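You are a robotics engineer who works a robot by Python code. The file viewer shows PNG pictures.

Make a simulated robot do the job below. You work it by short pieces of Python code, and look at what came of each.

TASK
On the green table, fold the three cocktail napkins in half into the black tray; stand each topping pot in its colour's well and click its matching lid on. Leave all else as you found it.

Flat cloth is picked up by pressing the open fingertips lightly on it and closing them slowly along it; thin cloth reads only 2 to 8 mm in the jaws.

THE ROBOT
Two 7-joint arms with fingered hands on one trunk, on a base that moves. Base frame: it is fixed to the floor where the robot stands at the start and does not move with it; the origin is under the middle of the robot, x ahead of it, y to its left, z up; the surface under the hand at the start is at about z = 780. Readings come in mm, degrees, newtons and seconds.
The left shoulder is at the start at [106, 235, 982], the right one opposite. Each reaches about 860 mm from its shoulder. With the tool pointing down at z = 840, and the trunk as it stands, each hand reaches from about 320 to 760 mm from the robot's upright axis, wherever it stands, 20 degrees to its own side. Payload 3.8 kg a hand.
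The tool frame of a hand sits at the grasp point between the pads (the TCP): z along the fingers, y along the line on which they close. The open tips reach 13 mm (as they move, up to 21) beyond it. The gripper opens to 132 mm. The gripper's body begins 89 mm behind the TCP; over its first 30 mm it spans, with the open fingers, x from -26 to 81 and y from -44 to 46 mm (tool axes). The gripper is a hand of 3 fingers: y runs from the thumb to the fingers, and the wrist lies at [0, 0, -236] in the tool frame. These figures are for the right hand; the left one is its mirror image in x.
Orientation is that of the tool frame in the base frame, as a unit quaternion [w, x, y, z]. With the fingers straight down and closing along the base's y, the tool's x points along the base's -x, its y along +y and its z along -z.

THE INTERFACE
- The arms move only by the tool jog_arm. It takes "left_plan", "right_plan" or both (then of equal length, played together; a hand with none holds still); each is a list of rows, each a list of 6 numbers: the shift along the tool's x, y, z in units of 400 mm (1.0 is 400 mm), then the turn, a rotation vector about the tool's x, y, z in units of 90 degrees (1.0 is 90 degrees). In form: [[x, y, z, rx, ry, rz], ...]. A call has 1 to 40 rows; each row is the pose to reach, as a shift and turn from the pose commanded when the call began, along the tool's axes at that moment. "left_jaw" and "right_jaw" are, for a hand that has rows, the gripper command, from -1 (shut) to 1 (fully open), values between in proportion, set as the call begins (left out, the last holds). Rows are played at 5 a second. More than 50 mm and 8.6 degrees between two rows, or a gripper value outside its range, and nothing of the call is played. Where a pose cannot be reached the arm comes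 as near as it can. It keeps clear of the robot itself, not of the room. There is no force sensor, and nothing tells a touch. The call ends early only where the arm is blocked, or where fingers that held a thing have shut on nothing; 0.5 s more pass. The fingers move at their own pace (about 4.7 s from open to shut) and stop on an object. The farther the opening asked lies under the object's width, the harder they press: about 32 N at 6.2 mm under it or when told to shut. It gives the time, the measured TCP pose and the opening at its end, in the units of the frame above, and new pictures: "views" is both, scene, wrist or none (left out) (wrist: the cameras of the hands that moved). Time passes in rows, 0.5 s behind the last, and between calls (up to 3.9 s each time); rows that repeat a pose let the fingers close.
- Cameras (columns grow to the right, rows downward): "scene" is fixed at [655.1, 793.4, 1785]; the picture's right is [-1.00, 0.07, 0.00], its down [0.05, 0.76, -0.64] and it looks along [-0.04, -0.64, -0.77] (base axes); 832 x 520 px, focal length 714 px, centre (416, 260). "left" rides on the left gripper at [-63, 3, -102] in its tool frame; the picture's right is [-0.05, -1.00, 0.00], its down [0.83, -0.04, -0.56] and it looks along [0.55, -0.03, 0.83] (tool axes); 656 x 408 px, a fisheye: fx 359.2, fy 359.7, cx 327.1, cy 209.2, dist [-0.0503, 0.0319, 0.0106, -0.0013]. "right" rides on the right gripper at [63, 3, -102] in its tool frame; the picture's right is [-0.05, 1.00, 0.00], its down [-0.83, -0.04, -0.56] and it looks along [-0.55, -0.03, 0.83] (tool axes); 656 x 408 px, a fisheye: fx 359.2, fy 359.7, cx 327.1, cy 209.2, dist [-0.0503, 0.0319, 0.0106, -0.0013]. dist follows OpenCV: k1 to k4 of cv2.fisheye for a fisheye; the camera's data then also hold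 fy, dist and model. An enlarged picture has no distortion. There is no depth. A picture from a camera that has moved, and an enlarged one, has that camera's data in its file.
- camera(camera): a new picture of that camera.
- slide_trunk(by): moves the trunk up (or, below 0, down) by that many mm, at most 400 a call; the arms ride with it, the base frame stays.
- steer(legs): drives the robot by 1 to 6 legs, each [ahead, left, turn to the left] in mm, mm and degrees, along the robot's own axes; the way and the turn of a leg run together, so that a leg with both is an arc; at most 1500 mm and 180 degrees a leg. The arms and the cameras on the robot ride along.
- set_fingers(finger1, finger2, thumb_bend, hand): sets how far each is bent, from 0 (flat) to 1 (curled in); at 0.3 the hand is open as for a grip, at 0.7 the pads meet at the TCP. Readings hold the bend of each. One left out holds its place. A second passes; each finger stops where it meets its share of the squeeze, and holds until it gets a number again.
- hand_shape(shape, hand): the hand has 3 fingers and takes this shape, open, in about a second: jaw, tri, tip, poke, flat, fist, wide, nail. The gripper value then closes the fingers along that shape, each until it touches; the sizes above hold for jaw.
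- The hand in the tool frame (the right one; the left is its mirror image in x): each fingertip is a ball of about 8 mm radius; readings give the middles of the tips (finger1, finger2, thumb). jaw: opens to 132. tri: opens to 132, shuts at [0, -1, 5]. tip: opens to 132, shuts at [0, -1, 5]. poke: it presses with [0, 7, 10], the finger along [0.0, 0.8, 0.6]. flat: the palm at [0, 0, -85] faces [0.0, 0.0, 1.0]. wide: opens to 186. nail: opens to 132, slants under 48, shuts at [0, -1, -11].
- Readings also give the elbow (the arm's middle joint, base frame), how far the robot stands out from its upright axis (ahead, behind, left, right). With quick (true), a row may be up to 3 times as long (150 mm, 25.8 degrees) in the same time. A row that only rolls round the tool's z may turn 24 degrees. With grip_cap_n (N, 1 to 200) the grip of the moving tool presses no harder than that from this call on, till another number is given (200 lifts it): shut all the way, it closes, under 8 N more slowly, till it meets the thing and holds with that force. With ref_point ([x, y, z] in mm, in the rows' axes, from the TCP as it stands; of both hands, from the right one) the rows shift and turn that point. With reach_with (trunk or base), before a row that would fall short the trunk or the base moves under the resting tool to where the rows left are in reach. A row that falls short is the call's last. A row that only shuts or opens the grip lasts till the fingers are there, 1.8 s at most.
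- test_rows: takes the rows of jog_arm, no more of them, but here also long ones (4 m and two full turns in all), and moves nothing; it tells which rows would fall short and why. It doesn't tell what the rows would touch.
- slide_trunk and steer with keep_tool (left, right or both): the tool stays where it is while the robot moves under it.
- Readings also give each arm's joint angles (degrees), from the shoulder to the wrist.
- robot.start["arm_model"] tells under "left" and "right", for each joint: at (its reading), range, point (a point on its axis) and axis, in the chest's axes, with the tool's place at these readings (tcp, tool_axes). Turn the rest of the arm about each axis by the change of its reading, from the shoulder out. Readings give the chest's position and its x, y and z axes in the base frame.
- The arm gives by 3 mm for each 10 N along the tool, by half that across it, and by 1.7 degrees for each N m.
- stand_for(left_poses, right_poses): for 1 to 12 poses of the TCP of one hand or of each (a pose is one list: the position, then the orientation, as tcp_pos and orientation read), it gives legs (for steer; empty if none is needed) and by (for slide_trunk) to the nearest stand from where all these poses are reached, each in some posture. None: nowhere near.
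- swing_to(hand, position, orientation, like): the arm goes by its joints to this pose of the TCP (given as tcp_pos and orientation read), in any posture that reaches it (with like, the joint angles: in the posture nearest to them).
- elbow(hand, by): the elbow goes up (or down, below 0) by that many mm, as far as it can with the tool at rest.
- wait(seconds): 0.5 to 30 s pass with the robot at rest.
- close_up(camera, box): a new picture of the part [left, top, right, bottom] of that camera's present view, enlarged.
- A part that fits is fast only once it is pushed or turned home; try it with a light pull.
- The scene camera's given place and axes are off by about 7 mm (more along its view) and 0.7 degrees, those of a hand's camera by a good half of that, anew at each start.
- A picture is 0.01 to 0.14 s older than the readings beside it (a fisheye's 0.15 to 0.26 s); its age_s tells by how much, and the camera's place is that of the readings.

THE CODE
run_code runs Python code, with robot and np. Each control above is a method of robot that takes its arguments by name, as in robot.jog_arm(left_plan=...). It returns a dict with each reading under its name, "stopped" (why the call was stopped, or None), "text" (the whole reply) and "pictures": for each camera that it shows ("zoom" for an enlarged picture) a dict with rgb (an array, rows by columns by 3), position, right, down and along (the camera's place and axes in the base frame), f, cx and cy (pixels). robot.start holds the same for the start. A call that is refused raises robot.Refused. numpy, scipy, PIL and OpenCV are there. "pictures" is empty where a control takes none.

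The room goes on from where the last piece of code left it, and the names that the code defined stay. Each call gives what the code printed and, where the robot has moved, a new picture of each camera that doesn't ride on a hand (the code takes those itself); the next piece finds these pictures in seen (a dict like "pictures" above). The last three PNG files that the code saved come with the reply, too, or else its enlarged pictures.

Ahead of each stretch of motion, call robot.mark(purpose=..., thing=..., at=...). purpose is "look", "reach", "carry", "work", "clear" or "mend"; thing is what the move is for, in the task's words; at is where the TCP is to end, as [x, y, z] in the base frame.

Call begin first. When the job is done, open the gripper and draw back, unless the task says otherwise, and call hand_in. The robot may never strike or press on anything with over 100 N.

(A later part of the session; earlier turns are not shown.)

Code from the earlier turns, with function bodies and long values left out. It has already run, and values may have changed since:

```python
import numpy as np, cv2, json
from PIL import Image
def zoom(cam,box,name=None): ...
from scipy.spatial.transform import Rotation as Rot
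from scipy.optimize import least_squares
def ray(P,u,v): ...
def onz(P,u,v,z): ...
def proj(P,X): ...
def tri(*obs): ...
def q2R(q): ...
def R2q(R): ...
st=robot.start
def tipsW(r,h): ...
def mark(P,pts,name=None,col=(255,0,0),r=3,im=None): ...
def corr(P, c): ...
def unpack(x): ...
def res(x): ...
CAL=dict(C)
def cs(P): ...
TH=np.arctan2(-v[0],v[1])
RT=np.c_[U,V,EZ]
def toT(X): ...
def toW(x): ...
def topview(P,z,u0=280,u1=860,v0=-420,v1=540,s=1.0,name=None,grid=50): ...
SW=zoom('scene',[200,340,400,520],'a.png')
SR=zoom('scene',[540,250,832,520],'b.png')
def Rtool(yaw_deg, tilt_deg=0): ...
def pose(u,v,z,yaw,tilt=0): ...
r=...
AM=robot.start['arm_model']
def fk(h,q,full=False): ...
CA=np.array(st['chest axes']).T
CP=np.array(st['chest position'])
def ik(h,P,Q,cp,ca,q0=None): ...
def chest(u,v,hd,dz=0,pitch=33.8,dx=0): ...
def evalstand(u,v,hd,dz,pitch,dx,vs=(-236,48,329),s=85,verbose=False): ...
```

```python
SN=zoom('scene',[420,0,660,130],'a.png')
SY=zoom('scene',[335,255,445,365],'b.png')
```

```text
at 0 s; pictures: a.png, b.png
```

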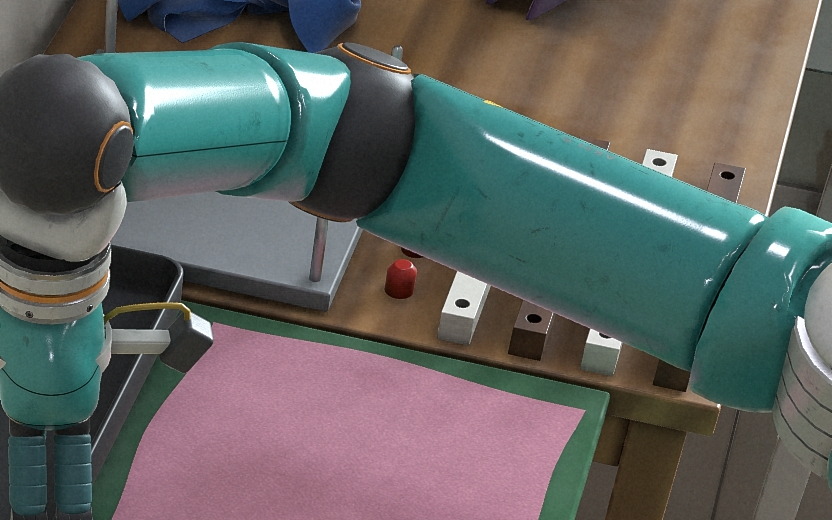

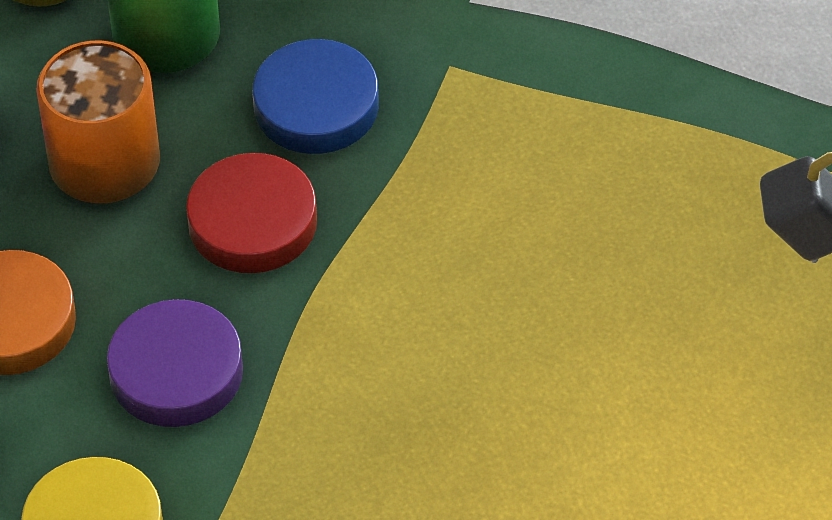

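```python
def show(r,hands=('left','right')):
    print('t',r['t'],'stopped',r['stopped'])
    for h in hands:
        R=RT.T@q2R(r[h+'_orientation'])
        print(h,'T',toT(r[h+'_tcp_pos']),'w',r[h+'_grip_width'],'z',np.round(R[:,2],3).tolist(),'y',np.round(R[:,1],3).tolist(),'q',r[h+'_joint angles'],'elb',toT(r[h+'_elbow']),'tips',r[h+'_fingertips'])
def leg_to(r,u,v,hd=0):
    x,y,h=r['robot x, y, heading'];d=toW([u,v,0])[:2]-[x,y]
    th=TH+np.radians(hd)-np.radians(h)
    a=-np.radians(h)-th/2
    d=np.array([[np.cos(a),-np.sin(a)],[np.sin(a),np.cos(a)]])@d/np.sinc(th/2/np.pi)
    return [float(d[0]),float(d[1]),float(np.degrees(th))]
robot.mark(purpose='reach',thing='cocktail napkins',at=[float(x) for x in toW([473,-236,800])])
r=robot.slide_trunk(by=100);show(r);print(r['chest position'],r['chest axes'],r['stands out'])
lg=leg_to(r,115,-15);print(lg)
r=robot.steer(legs=[lg]);print(r['text']);show(r)
```

```text
t 1.7 stopped None
left T [ 341.4  396.4 1030.7] w 131.9 z [0.001, 0.003, -1.0] y [-0.381, 0.925, 0.002] q [106.1, 72.7, -43.6, 105.5, -75.1, 115.3, -28.0] elb [ 118.3  542.9 1133.1] tips [[-12.1, 73.8, 4.9], [12.2, 73.5, 5.1], [0.6, -74.4, 3.9]]
right T [ 598.7    4.6 1004.6] w 131.9 z [-0.0, -0.004, -1.0] y [-0.381, 0.925, -0.004] q [106.4, 62.0, -46.5, 86.3, 91.7, -115.3, -40.4] elb [ 487.5 -242.3 1114. ] tips [[12.0, 74.1, 4.7], [-12.3, 73.7, 6.0], [-0.7, -74.9, 3.5]]
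[40.2, -0.1, 1078.5] [[0.896, 0.0, -0.4441], [0.0, 1.0, 0.0], [0.4441, 0.0, 0.896]] [610.0, 280.0, 530.0, 490.0]
[109.63011122034959, -39.15008558586167, -22.64469063847391]
t: 3.7
left_tcp_pos: [620.4, -25.8, 1032.0]
left_orientation: [0.002, 0.199, 0.98, 0.0]
left_grip_width: 131.9
left_shape: jaw
left_bend: [0.3, 0.3, 0.3]
left_fingertips: [[-12.1, 73.8, 4.9], [12.2, 73.5, 5.1], [0.6, -74.4, 3.9]]
left_joint angles: [106.3, 72.7, -43.6, 105.5, -75.1, 115.3, -28.0]
left_elbow: [568.0, 237.0, 1133.9]
right_tcp_pos: [521.7, -484.4, 1005.8]
right_orientation: [0.0, 0.199, 0.98, -0.002]
right_grip_width: 131.9
right_shape: jaw
right_bend: [0.3, 0.3, 0.3]
right_fingertips: [[12.0, 74.1, 4.7], [-12.3, 73.7, 6.0], [-0.7, -74.9, 3.5]]
right_joint angles: [106.5, 62.1, -46.4, 86.3, 91.8, -115.4, -40.3]
right_elbow: [268.0, -578.0, 1115.0]
trunk travel left (down, up): [-379.0, 103.0]
robot x, y, heading: [97.6, -57.4, -22.4]
stands out: [610.0, 280.0, 530.0, 490.0]
chest position: [135.8, -76.3, 1078.5]
chest axes: [[0.8265, -0.3459, -0.4441], [0.3861, 0.9225, 0.0002], [0.4096, -0.1716, 0.896]]
t 3.7 stopped None
left T [ 582.1  216.1 1032. ] w 131.9 z [0.004, 0.001, -1.0] y [0.004, 1.0, 0.001] q [106.3, 72.7, -43.6, 105.5, -75.1, 115.3, -28.0] elb [ 432.2  438.2 1133.9] tips [[-12.1, 73.8, 4.9], [12.2, 73.5, 5.1], [0.6, -74.4, 3.9]]
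right T [ 668.4 -245.  1005.8] w 131.9 z [0.001, -0.004, -1.0] y [0.004, 1.0, -0.004] q [106.5, 62.1, -46.4, 86.3, 91.8, -115.4, -40.3] elb [ 470.6 -429.4 1115. ] tips [[12.0, 74.1, 4.7], [-12.3, 73.7, 6.0], [-0.7, -74.9, 3.5]]
at 4 s; pictures: scene
```

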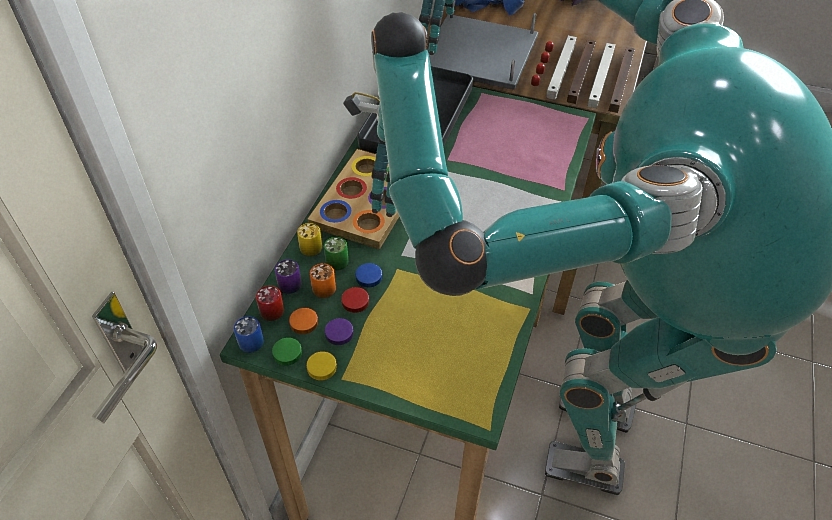

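```python
last=r
S1=seen['scene']
L1=robot.camera(camera='left')['pictures']['left']; R1=robot.camera(camera='right')['pictures']['right']
Image.fromarray(L1['rgb']).resize((1312,816),Image.BICUBIC).save('a.png');Image.fromarray(R1['rgb']).resize((1312,816),Image.BICUBIC).save('b.png')
a=topview(corr(L1,CAL['l']),781,u0=300,u1=820,v0=-400,v1=500,s=1.3,name='c.png')
```

```text
at 4 s; pictures: a.png, b.png, c.png
```

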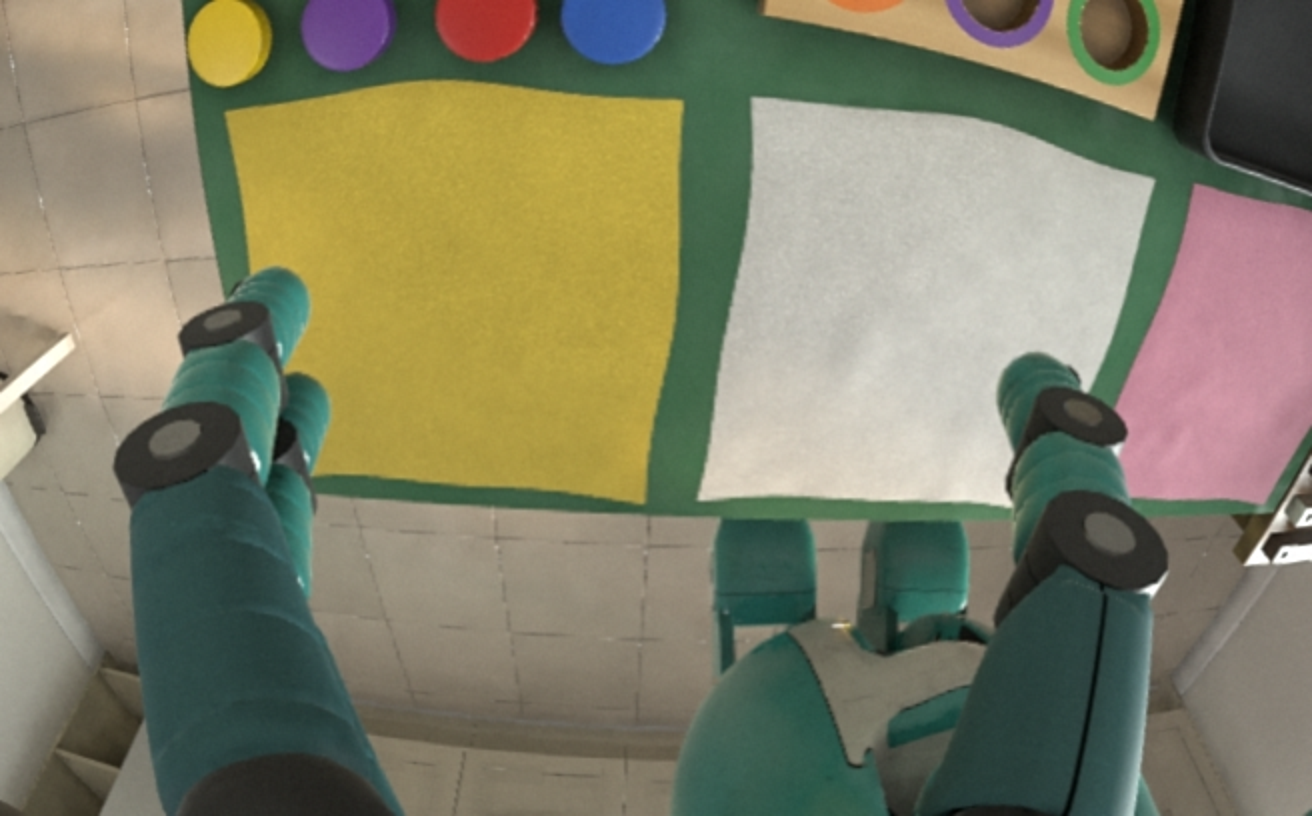

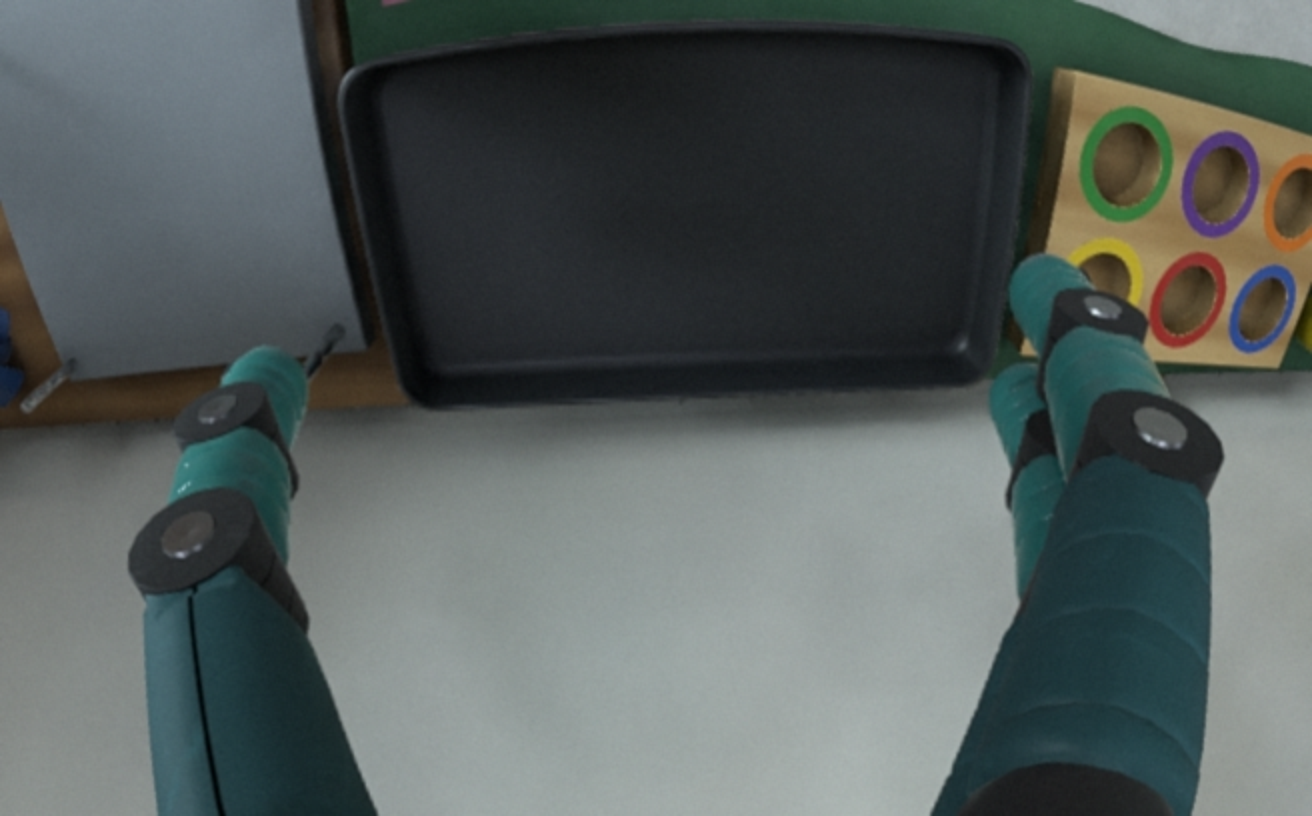

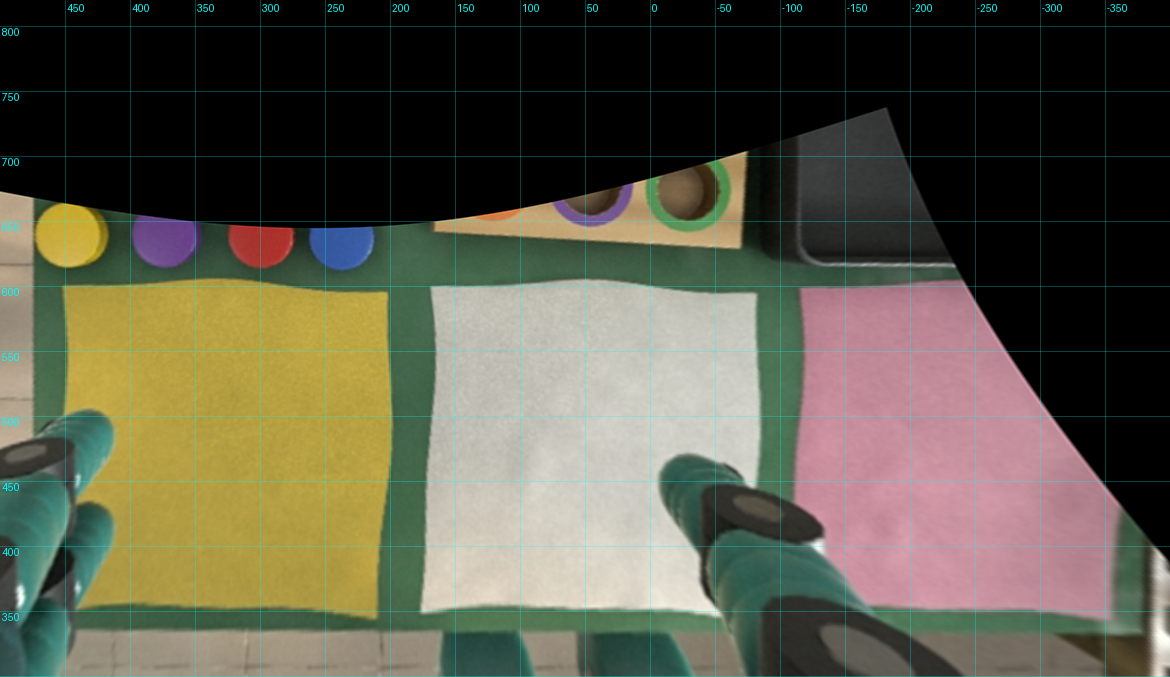

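```python
topview(corr(R1,CAL['r']),815,u0=590,u1=830,v0=-420,v1=20,s=2.5,name='a.png',grid=20)
SB1=zoom('scene',[340,50,520,180])
topview(cs(SB1),815,u0=590,u1=830,v0=-420,v1=20,s=2.5,name='b.png',grid=20)
from scipy.spatial.transform import Slerp
CMD={h:(np.array(last[h+'_tcp_pos'],float),q2R(last[h+'_orientation'])) for h in('left','right')}
def rows_from(h,poses,base=None):
    P0,R0_=base or CMD[h]
    return [[float(x) for x in np.r_[R0_.T@(P-P0)/400,Rot.from_matrix(R0_.T@R).as_rotvec()/(np.pi/2)]] for P,R in poses]
def PT(u,v,z,yaw,tilt=0): return (toW([u,v,z]),Rtool(yaw,tilt))
def seqs(sg,s=85):
    o=[]
    for vc in(-236,48,329):
        o+=[PT(473,vc+sg*s,860,90),PT(473,vc+sg*s,800,90),PT(473,vc+sg*s,930,90),PT(560,vc+sg*s,945,90),PT(755,-229+sg*s,930,90,20),PT(755,-229+sg*s,880,90,25),PT(675,-229+sg*s,797,90,25),PT(640,-229+sg*s,880,90,20)]
    return o
t=robot.test_rows(left_plan=rows_from('left',seqs(1)),right_plan=rows_from('right',seqs(-1))[:24]) if False else None
for n in (8,):
    try:
        t=robot.test_rows(left_plan=rows_from('left',seqs(1)[:n]),right_plan=rows_from('right',seqs(-1)[:n]));print(t['text'])
        t=robot.test_rows(left_plan=rows_from('left',seqs(1)[:16]),right_plan=rows_from('right',seqs(-1)[:16]));print(t['text'])
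        t=robot.test_rows(left_plan=rows_from('left',seqs(1)[16:]),right_plan=rows_from('right',seqs(-1)[16:]));print(t['text'])
    except robot.Refused as e: print(e)
```

```text
every row is in reach
left fingertips at the last pose, as now bent (base frame): [[476.0, -343.0, 850.0], [467.0, -365.0, 850.0], [600.0, -408.0, 902.0]]
right fingertips at the last pose, as now bent (base frame): [[401.0, -521.0, 850.0], [411.0, -499.0, 850.0], [535.0, -564.0, 902.0]]
every row is in reach
left fingertips at the last pose, as now bent (base frame): [[476.0, -343.0, 850.0], [467.0, -365.0, 850.0], [600.0, -408.0, 902.0]]
right fingertips at the last pose, as now bent (base frame): [[401.0, -521.0, 850.0], [411.0, -499.0, 850.0], [535.0, -564.0, 902.0]]
every row is in reach
left fingertips at the last pose, as now bent (base frame): [[476.0, -343.0, 850.0], [467.0, -365.0, 850.0], [600.0, -408.0, 902.0]]
right fingertips at the last pose, as now bent (base frame): [[401.0, -521.0, 850.0], [411.0, -499.0, 850.0], [535.0, -564.0, 902.0]]
at 4 s; pictures: scene, a.png, b.png
```

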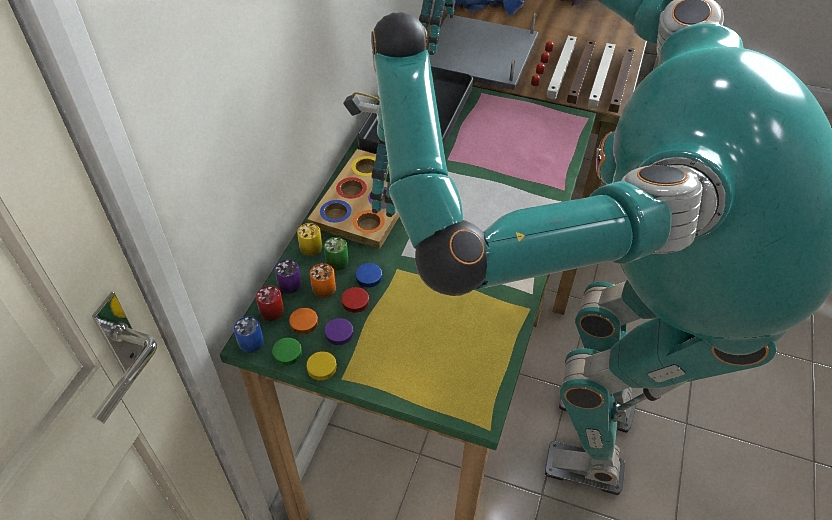

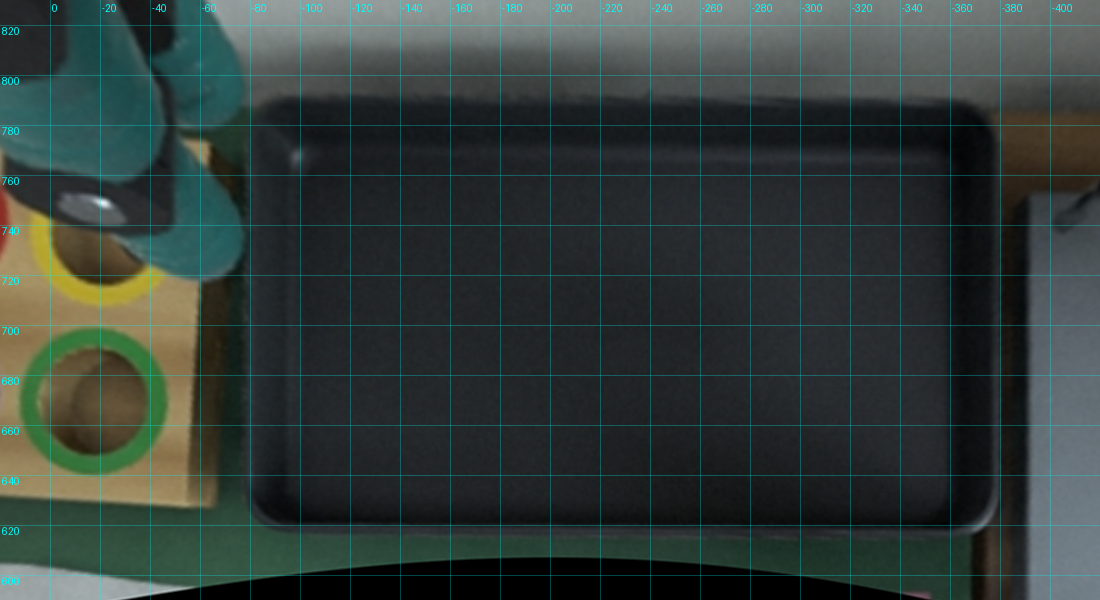

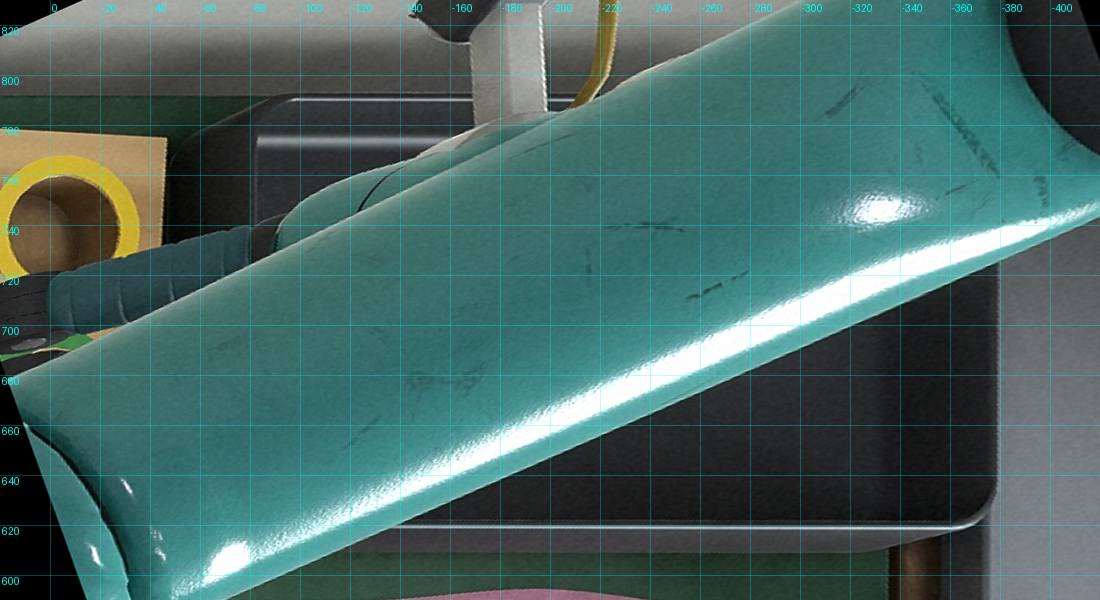

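```python
from scipy.interpolate import CubicSpline, PchipInterpolator
def jawv(w): return float(np.clip(w/66-1,-1,1))
def bez(h,way,n,start=None,ease=True):
    # smooth path through waypoints (pos,R); n rows; eased timing
    W=[start or CMD[h]]+list(way)
    P=np.array([w[0] for w in W]);Rs=Rot.from_matrix([w[1] for w in W])
    d=np.maximum(np.linalg.norm(np.diff(P,axis=0),axis=1),np.degrees((Rs[1:]*Rs[:-1].inv()).magnitude())*3)+1e-3
    s=np.r_[0,np.cumsum(d)]/d.sum();s[-1]=1
    t=np.arange(1,n+1)/n
    if ease: t=0.45*t+0.55*(3*t**2-2*t**3)
    t=np.clip(t,0,1)
    PP=toW(PchipInterpolator(s,toT(P))(t)) if len(W)>2 else P[0]+np.outer(t,P[1]-P[0])
    RR=Slerp(s,Rs)(t).as_matrix()
    return list(zip(PP,RR))
def okstep(h,poses,mm,deg):
    W=[CMD[h]]+poses
    return all(np.linalg.norm(b[0]-a[0])<=mm and np.degrees(Rot.from_matrix(a[1].T@b[1]).magnitude())<=deg for a,b in zip(W,W[1:]))
LOG=[]
def play(plans,jaw=None,views=None,quiet=False,**kw):
    global last
    a={}
    for h,p in plans.items():
        a[h+'_plan']=rows_from(h,p)
        if jaw is not None:
            j=jaw.get(h) if isinstance(jaw,dict) else jaw
            if j is not None: a[h+'_jaw']=jawv(j)
    if views: a['views']=views
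    r=robot.jog_arm(**a,**kw);last=r
    for h,p in plans.items(): CMD[h]=(np.array(p[-1][0]),np.array(p[-1][1]))
    LOG.append({k:v for k,v in r.items() if k!='pictures'})
    if r['stopped']: print('STOPPED',r['stopped']);print(r['text'])
    if not quiet: stat(r,plans.keys())
    return r
def stat(r,hands):
    for h in hands:
        e=toT(np.array(r[h+'_tcp_pos'])-CMD[h][0]);ang=np.degrees(RT.T@Rot.from_matrix(q2R(r[h+'_orientation'])@CMD[h][1].T).as_rotvec())
        print(f"t{r['t']} {h} T",toT(r[h+'_tcp_pos']),'err',e,'ang',ang,'w',r[h+'_grip_width'],'tips',r[h+'_fingertips'],'q',r[h+'_joint angles'])
def go(ways,jaw=None,mm=42,deg=8.2,nmin=2,hold=0,**kw):
    for n in range(nmin,41):
        pl={h:bez(h,w,n) for h,w in ways.items()}
        if all(okstep(h,p,mm,deg) for h,p in pl.items()): break
    pl={h:p+[p[-1]]*hold for h,p in pl.items()}
    return play(pl,jaw,**kw)
def mk(purpose,thing,P): robot.mark(purpose=purpose,thing=thing,at=[float(x) for x in P])
def savep(P,name,k=1.5): Image.fromarray(P['rgb']).resize((int(P['rgb'].shape[1]*k),int(P['rgb'].shape[0]*k)),Image.BICUBIC).save(name)
HS=80
mk('reach','pink cocktail napkin',toW([475.5,-238-HS,801]))
r=go({'left':[PT(475.5,-238+HS,880,90),PT(475.5,-238+HS,822,90)],'right':[PT(475.5,-238-HS,880,90),PT(475.5,-238-HS,822,90)]},jaw=50,views='wrist')
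L2=r['pictures']['left'];R2=r['pictures']['right'];savep(L2,'a.png');savep(R2,'b.png');r2=r
print(r['chest position'])
```

```text
t7.7 left T [ 474.5 -158.3  821.6] err [-1.  -0.3 -0.4] ang [ 0.2 -0.1 -0.3] w 49.9 tips [[-11.8, 32.8, 5.0], [12.4, 32.6, 5.7], [0.4, -34.7, 4.6]] q [125.6, 16.7, -88.3, 94.4, -83.0, 75.9, 102.8]
t7.7 right T [ 475.3 -317.8  822. ] err [-0.2  0.2 -0. ] ang [-0.1 -0.1 -0.3] w 50.3 tips [[11.7, 33.6, 5.3], [-12.3, 33.5, 4.4], [-0.2, -34.2, 3.5]] q [72.1, 97.1, -50.9, 136.4, 90.0, -78.9, -118.9]
[135.6, -75.9, 1079.4]
at 8 s; pictures: scene, a.png, b.png
```

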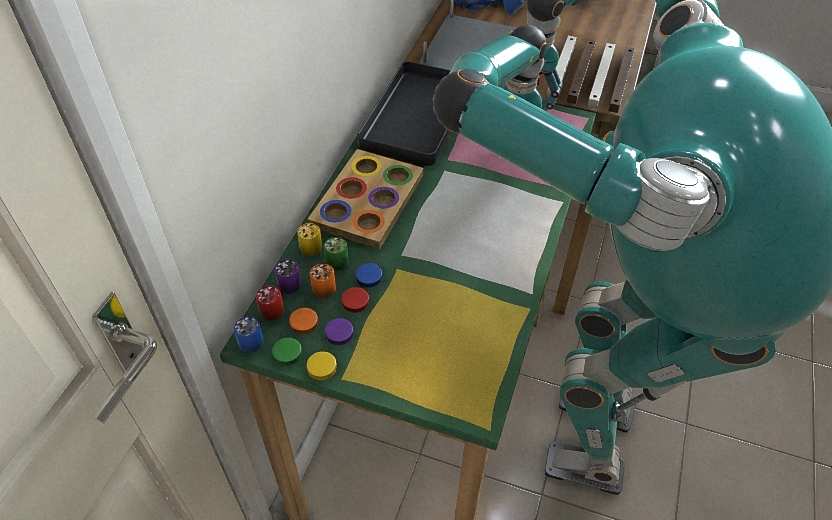

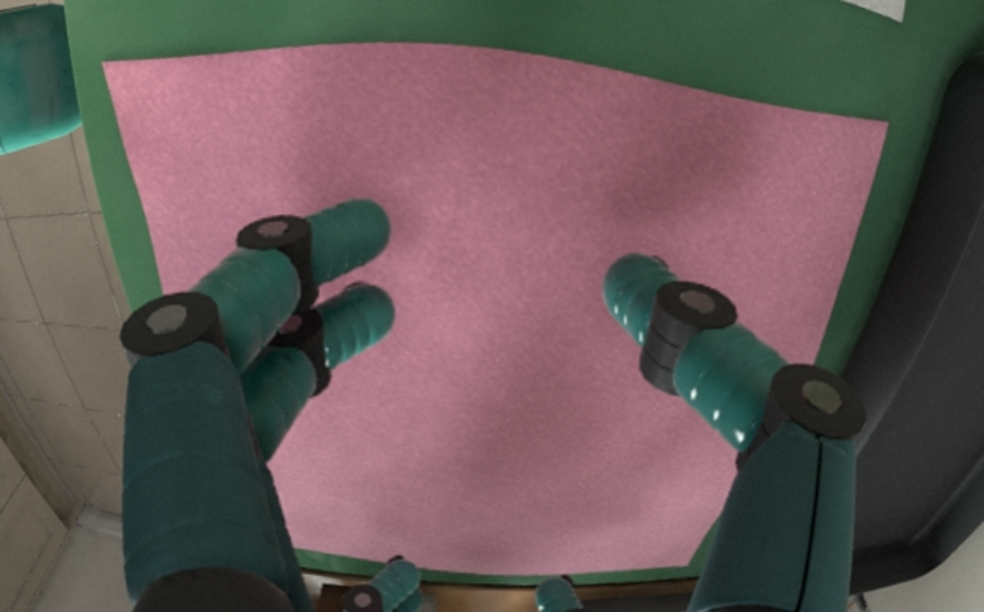

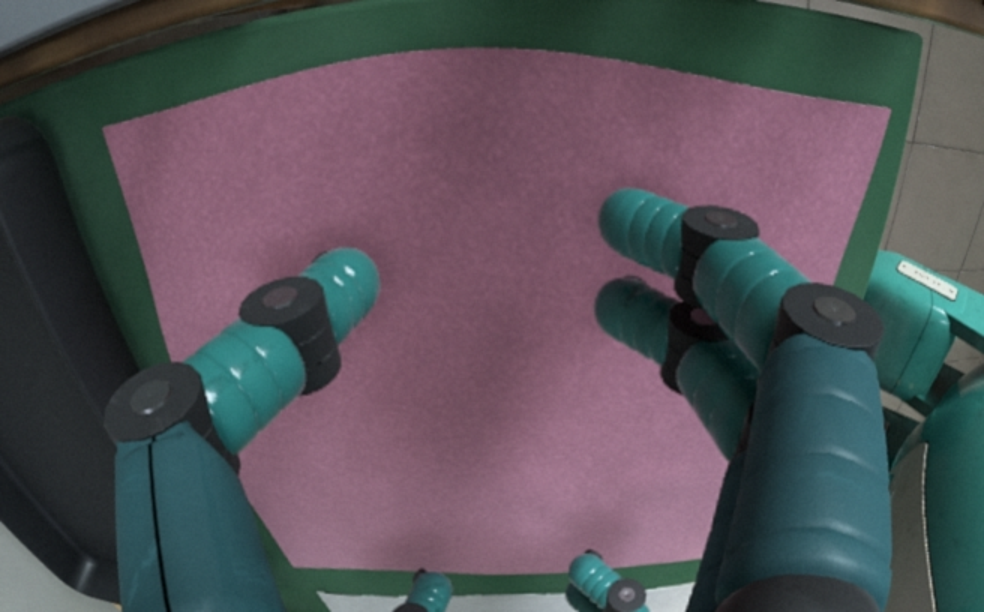

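```python
def cc(P,h): return corr(P,CAL[h[0]])
for P,h,pts in [(L2,'l',[(103,62),(888,123),(691,563)]),(R2,'r',[(103,128),(891,109),(292,567)])]:
    for z in (778,781,784):
        print(h,z,[toT(onz(cc(P,h),u/1.5-.17,v/1.5-.17,z))[:2] for u,v in pts])
a=topview(cc(L2,'l'),781,u0=320,u1=640,v0=-400,v1=-70,s=2,grid=25);b=topview(cc(R2,'r'),781,u0=320,u1=640,v0=-400,v1=-70,s=2,grid=25)
im=Image.new('RGB',(a.width*2,a.height));im.paste(a,(0,0));im.paste(b,(a.width,0));im.save('a.png')
```

```text
l 778 [array([ 350.5, -101.9]), array([ 604.9, -108.8]), array([ 601.6, -358.4])]
l 781 [array([ 353. , -101.8]), array([ 602.1, -108.5]), array([ 598.9, -353. ])]
l 784 [array([ 355.5, -101.6]), array([ 599.4, -108.2]), array([ 596.2, -347.5])]
r 778 [array([ 602.8, -362.9]), array([ 341.4, -354.6]), array([ 606.9, -109.5])]
r 781 [array([ 600.1, -363.2]), array([ 344.1, -355. ]), array([ 604.1, -115. ])]
r 784 [array([ 597.5, -363.5]), array([ 346.8, -355.5]), array([ 601.4, -120.5])]
at 8 s; pictures: a.png
```

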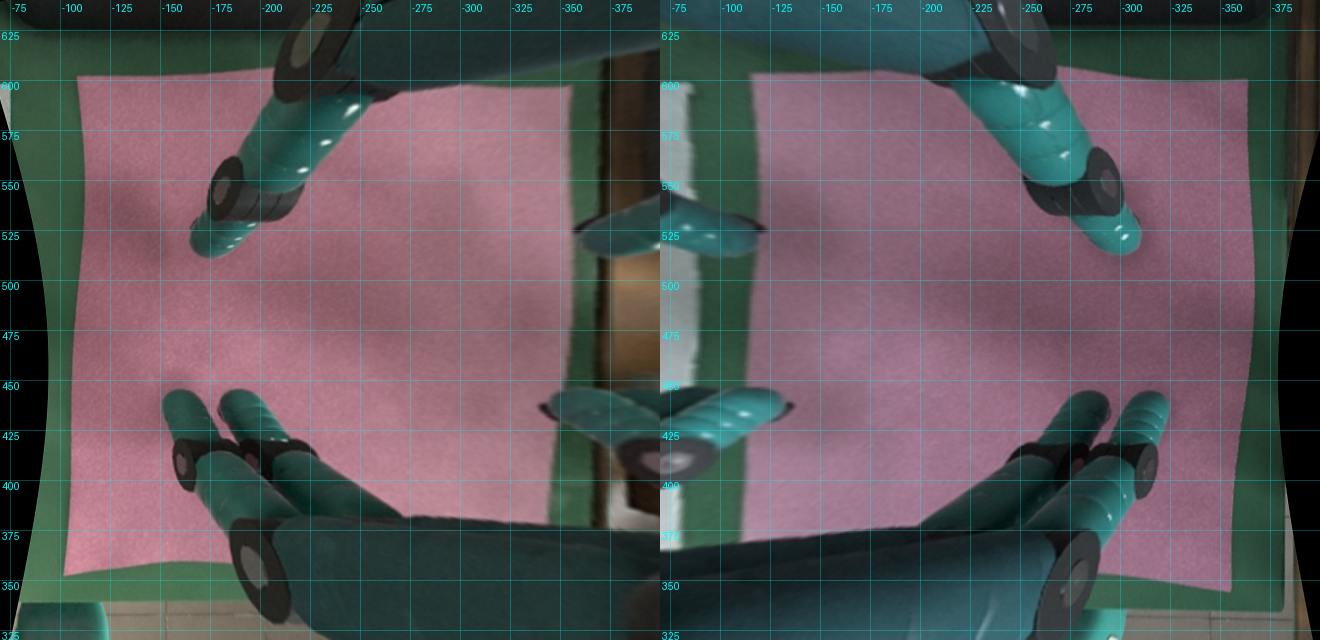

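```python
def line(h,tgt,fr):
    P0,R0_=CMD[h];sl=Slerp([0,1],Rot.from_matrix([R0_,tgt[1]]))
    return [(P0+(tgt[0]-P0)*f,sl(f).as_matrix()) for f in fr]
fr=[.25,.55,.78,.9,.96,1]
r=play({'left':line('left',PT(478.5,-156,792.5,90),fr),'right':line('right',PT(473.5,-318,795,90),fr)},views='wrist')
print(r['left_bend'],r['right_bend'])
savep(r['pictures']['left'],'a.png');savep(r['pictures']['right'],'b.png')
```

```text
t8.9 left T [ 477.8 -156.2  798.1] err [-0.7 -0.2  5.6] ang [ 0.1 -0.1 -0.3] w 50.6 tips [[-11.8, 32.8, 5.0], [12.4, 32.6, 5.7], [0.4, -34.7, 4.6]] q [123.8, 16.0, -90.6, 93.5, -84.7, 73.6, 102.3]
t8.9 right T [ 472.8 -318.2  797.2] err [-0.7 -0.2  2.2] ang [-0.2 -0.  -0.3] w 50.2 tips [[11.7, 33.6, 5.3], [-12.3, 33.5, 4.4], [-0.2, -34.2, 3.5]] q [71.7, 95.8, -55.6, 136.2, 85.6, -76.2, -118.0]
[0.55, 0.55, 0.55] [0.55, 0.55, 0.55]
at 9 s; pictures: scene, a.png, b.png
```

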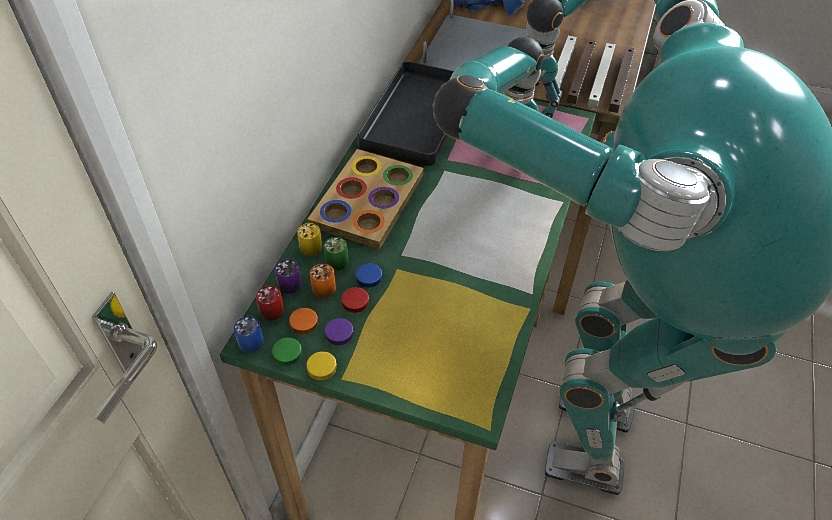

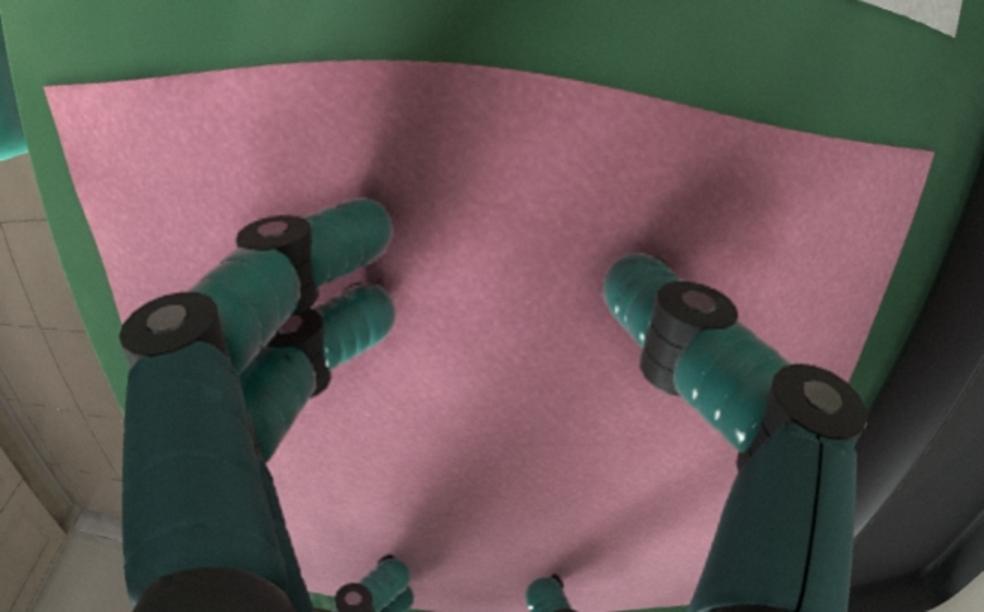

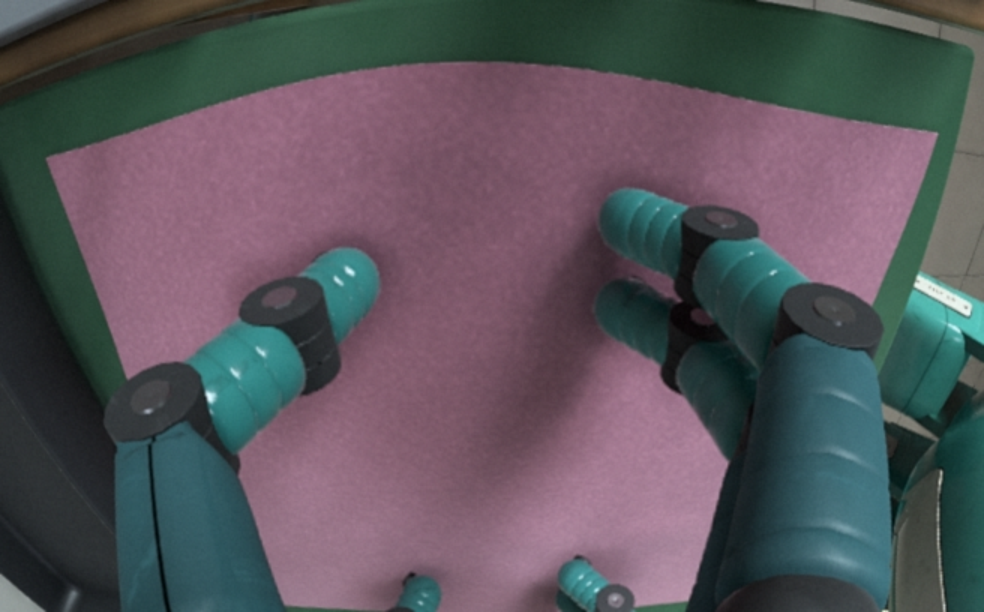

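```python
mk('work','pink cocktail napkin',toW([473.5,-318,797]))
pl={'left':[PT(478.5,-156,795.5,90)]*4,'right':[PT(473.5,-318,795,90)]*4}
r=play(pl,jaw=24,views='wrist')
savep(r['pictures']['left'],'a.png');savep(r['pictures']['right'],'b.png')
```

```text
STOPPED stopped in row 4 (right hand): the held thing left the tool; the commanded pose is now the measured one
t: 10.0
left_tcp_pos: [380.5, -328.3, 795.4]
left_orientation: [0.0, -0.552, 0.834, 0.001]
left_grip_width: 18.1
left_shape: jaw
left_bend: [0.71, 0.71, 0.68]
left_fingertips: [[-12.4, 8.5, 0.6], [11.6, 7.9, -0.1], [0.1, -3.1, -4.3]]
left_joint angles: [123.7, 16.1, -90.8, 93.7, -84.9, 73.5, 102.3]
left_elbow: [522.2, -78.9, 1114.1]
right_tcp_pos: [313.4, -476.0, 795.7]
right_orientation: [0.0, -0.552, 0.834, -0.001]
right_grip_width: 18.0
right_shape: jaw
right_bend: [0.68, 0.68, 0.66]
right_fingertips: [[11.7, 12.2, 2.8], [-12.2, 11.3, 2.4], [0.6, -9.9, -0.4]]
right_joint angles: [71.6, 95.8, -55.7, 136.3, 85.3, -76.0, -117.9]
right_elbow: [70.9, -633.9, 1107.0]
left joints allow a turn about the tool's z of: [270.0, -70.0]
right joints allow a turn about the tool's z of: [290.0, -50.0]
trunk travel left (down, up): [-380.0, 102.0]
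robot x, y, heading: [97.8, -57.6, -22.4]
stands out: [460.0, 280.0, 310.0, 610.0]
chest position: [135.4, -75.7, 1079.2]
chest axes: [[0.8271, -0.3465, -0.4425], [0.3863, 0.9224, -0.0001], [0.4082, -0.1709, 0.8968]]
stopped in row 4 (right hand): the held thing left the tool; the commanded pose is now the measured one
t10.0 left T [ 477.8 -155.7  795.4] err [-0.7  0.3 -0.1] ang [ 0.1  0.1 -0.3] w 18.1 tips [[-12.4, 8.5, 0.6], [11.6, 7.9, -0.1], [0.1, -3.1, -4.3]] q [123.7, 16.1, -90.8, 93.7, -84.9, 73.5, 102.3]
t10.0 right T [ 473.1 -317.8  795.7] err [-0.4  0.2  0.7] ang [-0.1 -0.1 -0.3] w 18.0 tips [[11.7, 12.2, 2.8], [-12.2, 11.3, 2.4], [0.6, -9.9, -0.4]] q [71.6, 95.8, -55.7, 136.3, 85.3, -76.0, -117.9]
at 10 s; pictures: scene, a.png, b.png
```

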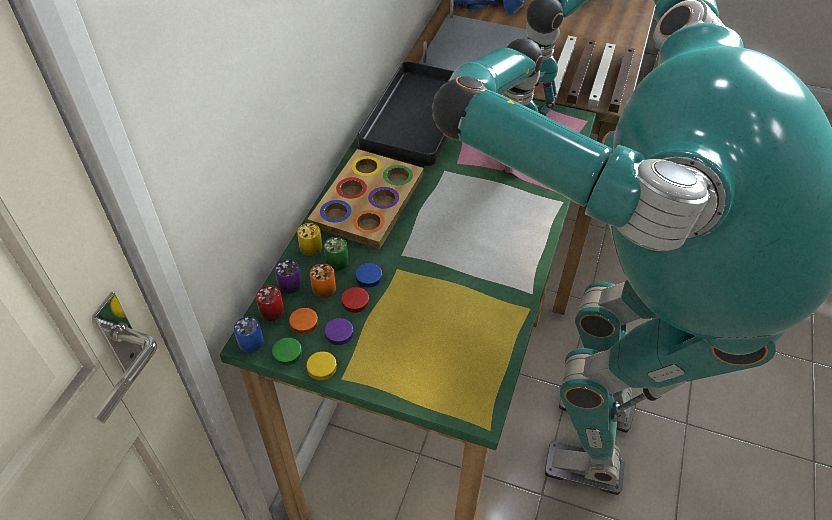

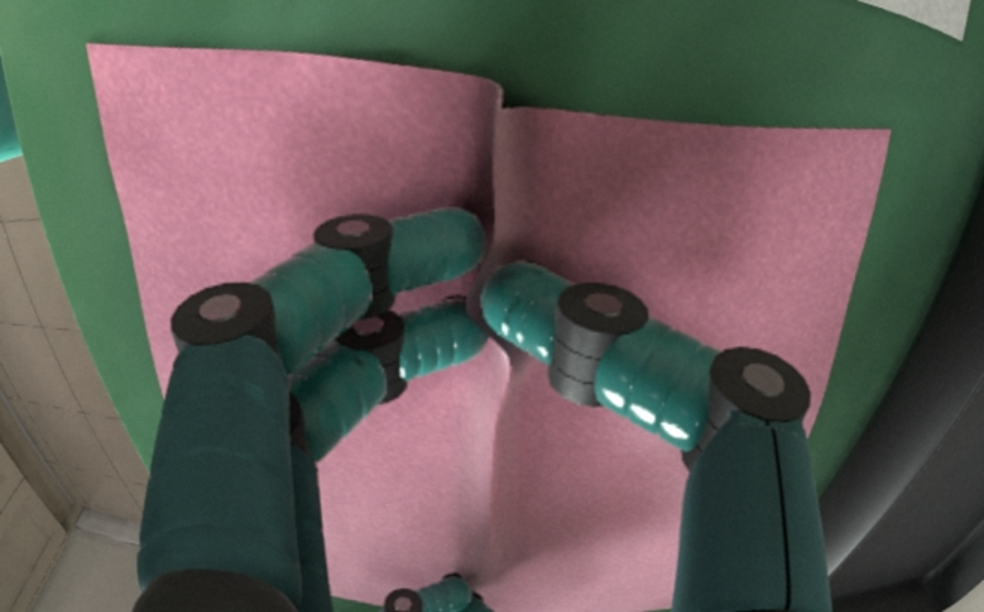

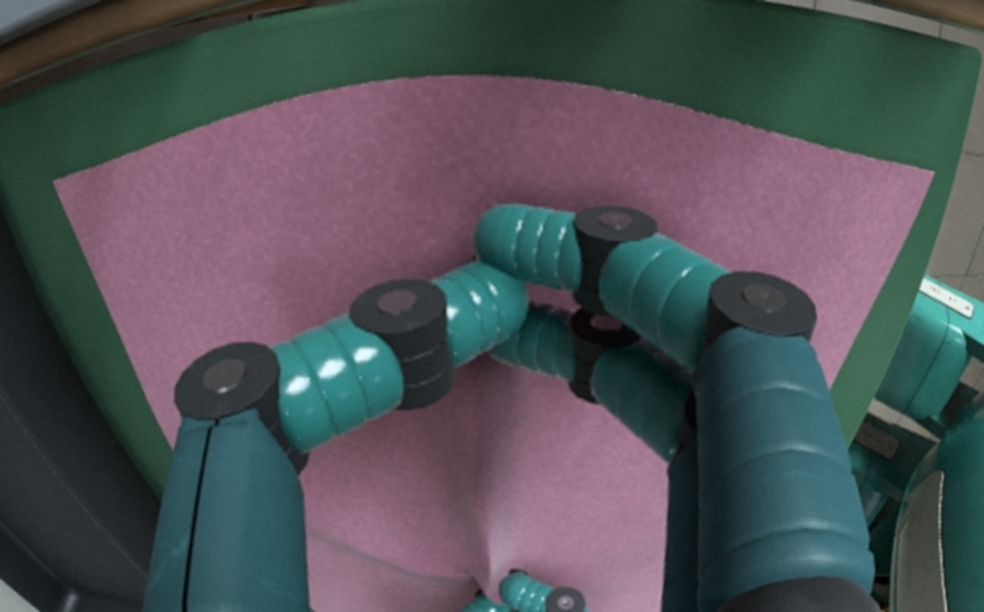

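```python
def sync(r,hands=('left','right')):
    for h in hands: CMD[h]=(np.array(r[h+'_tcp_pos'],float),q2R(r[h+'_orientation']))
rstop=r
a=robot.camera(camera='left');b=robot.camera(camera='right')
print(b['text'])
savep(a['pictures']['left'],'a.png');savep(b['pictures']['right'],'b.png')
```

```text
taken
at 10 s; pictures: a.png, b.png
```

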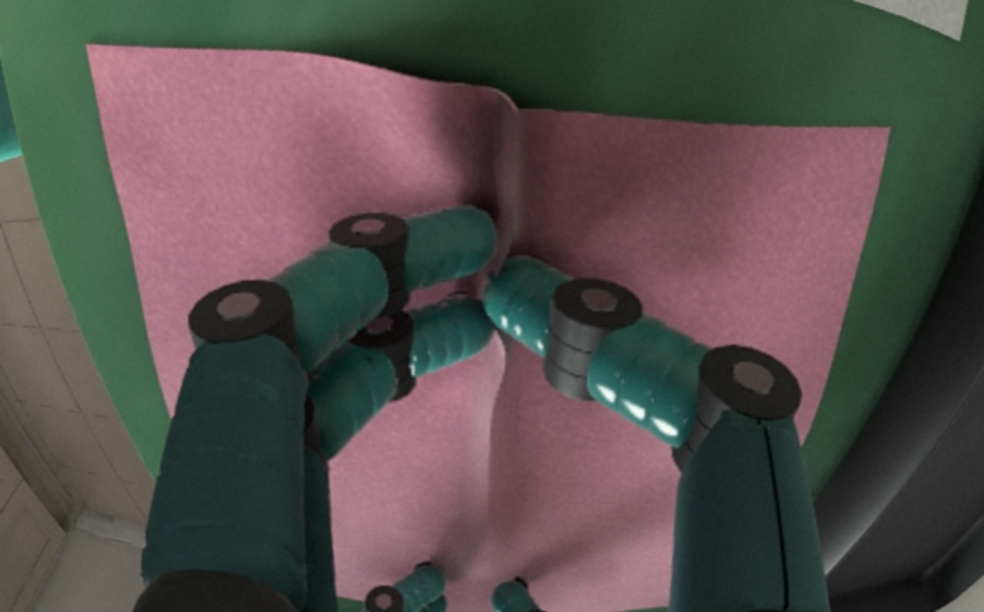

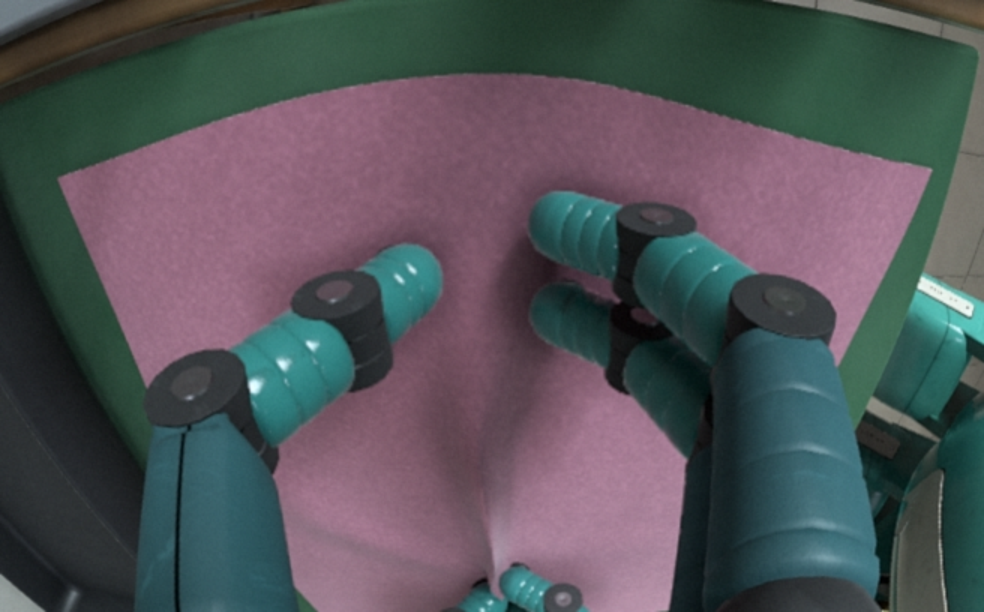

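```python
L3=a['pictures']['left'];R3=b['pictures']['right']
for P,h,pts,z in [(L3,'l',[(87,44),(890,127)],781),(R3,'r',[(58,178),(932,168)],783)]:
    print(h,z,[toT(onz(cc(P,h),u/1.5-.17,v/1.5-.17,z))[:2] for u,v in pts])
def tv2(Lp,Rp,z=782,u0=320,u1=640,v0=-400,v1=-70,s=2,name='a.png',grid=25):
    a=topview(cc(Lp,'l'),z,u0=u0,u1=u1,v0=v0,v1=v1,s=s,grid=grid);b=topview(cc(Rp,'r'),z,u0=u0,u1=u1,v0=v0,v1=v1,s=s,grid=grid)
    im=Image.new('RGB',(a.width*2,a.height));im.paste(a,(0,0));im.paste(b,(a.width,0));im.save(name)
tv2(L3,R3)
zoom('scene',[440,80,620,200],'b.png');
```

```text
l 781 [array([373. , -92.6]), array([ 583.8, -104.6])]
r 783 [array([ 598.4, -355.7]), array([ 345.3, -344. ])]
at 10 s; pictures: a.png, b.png
```

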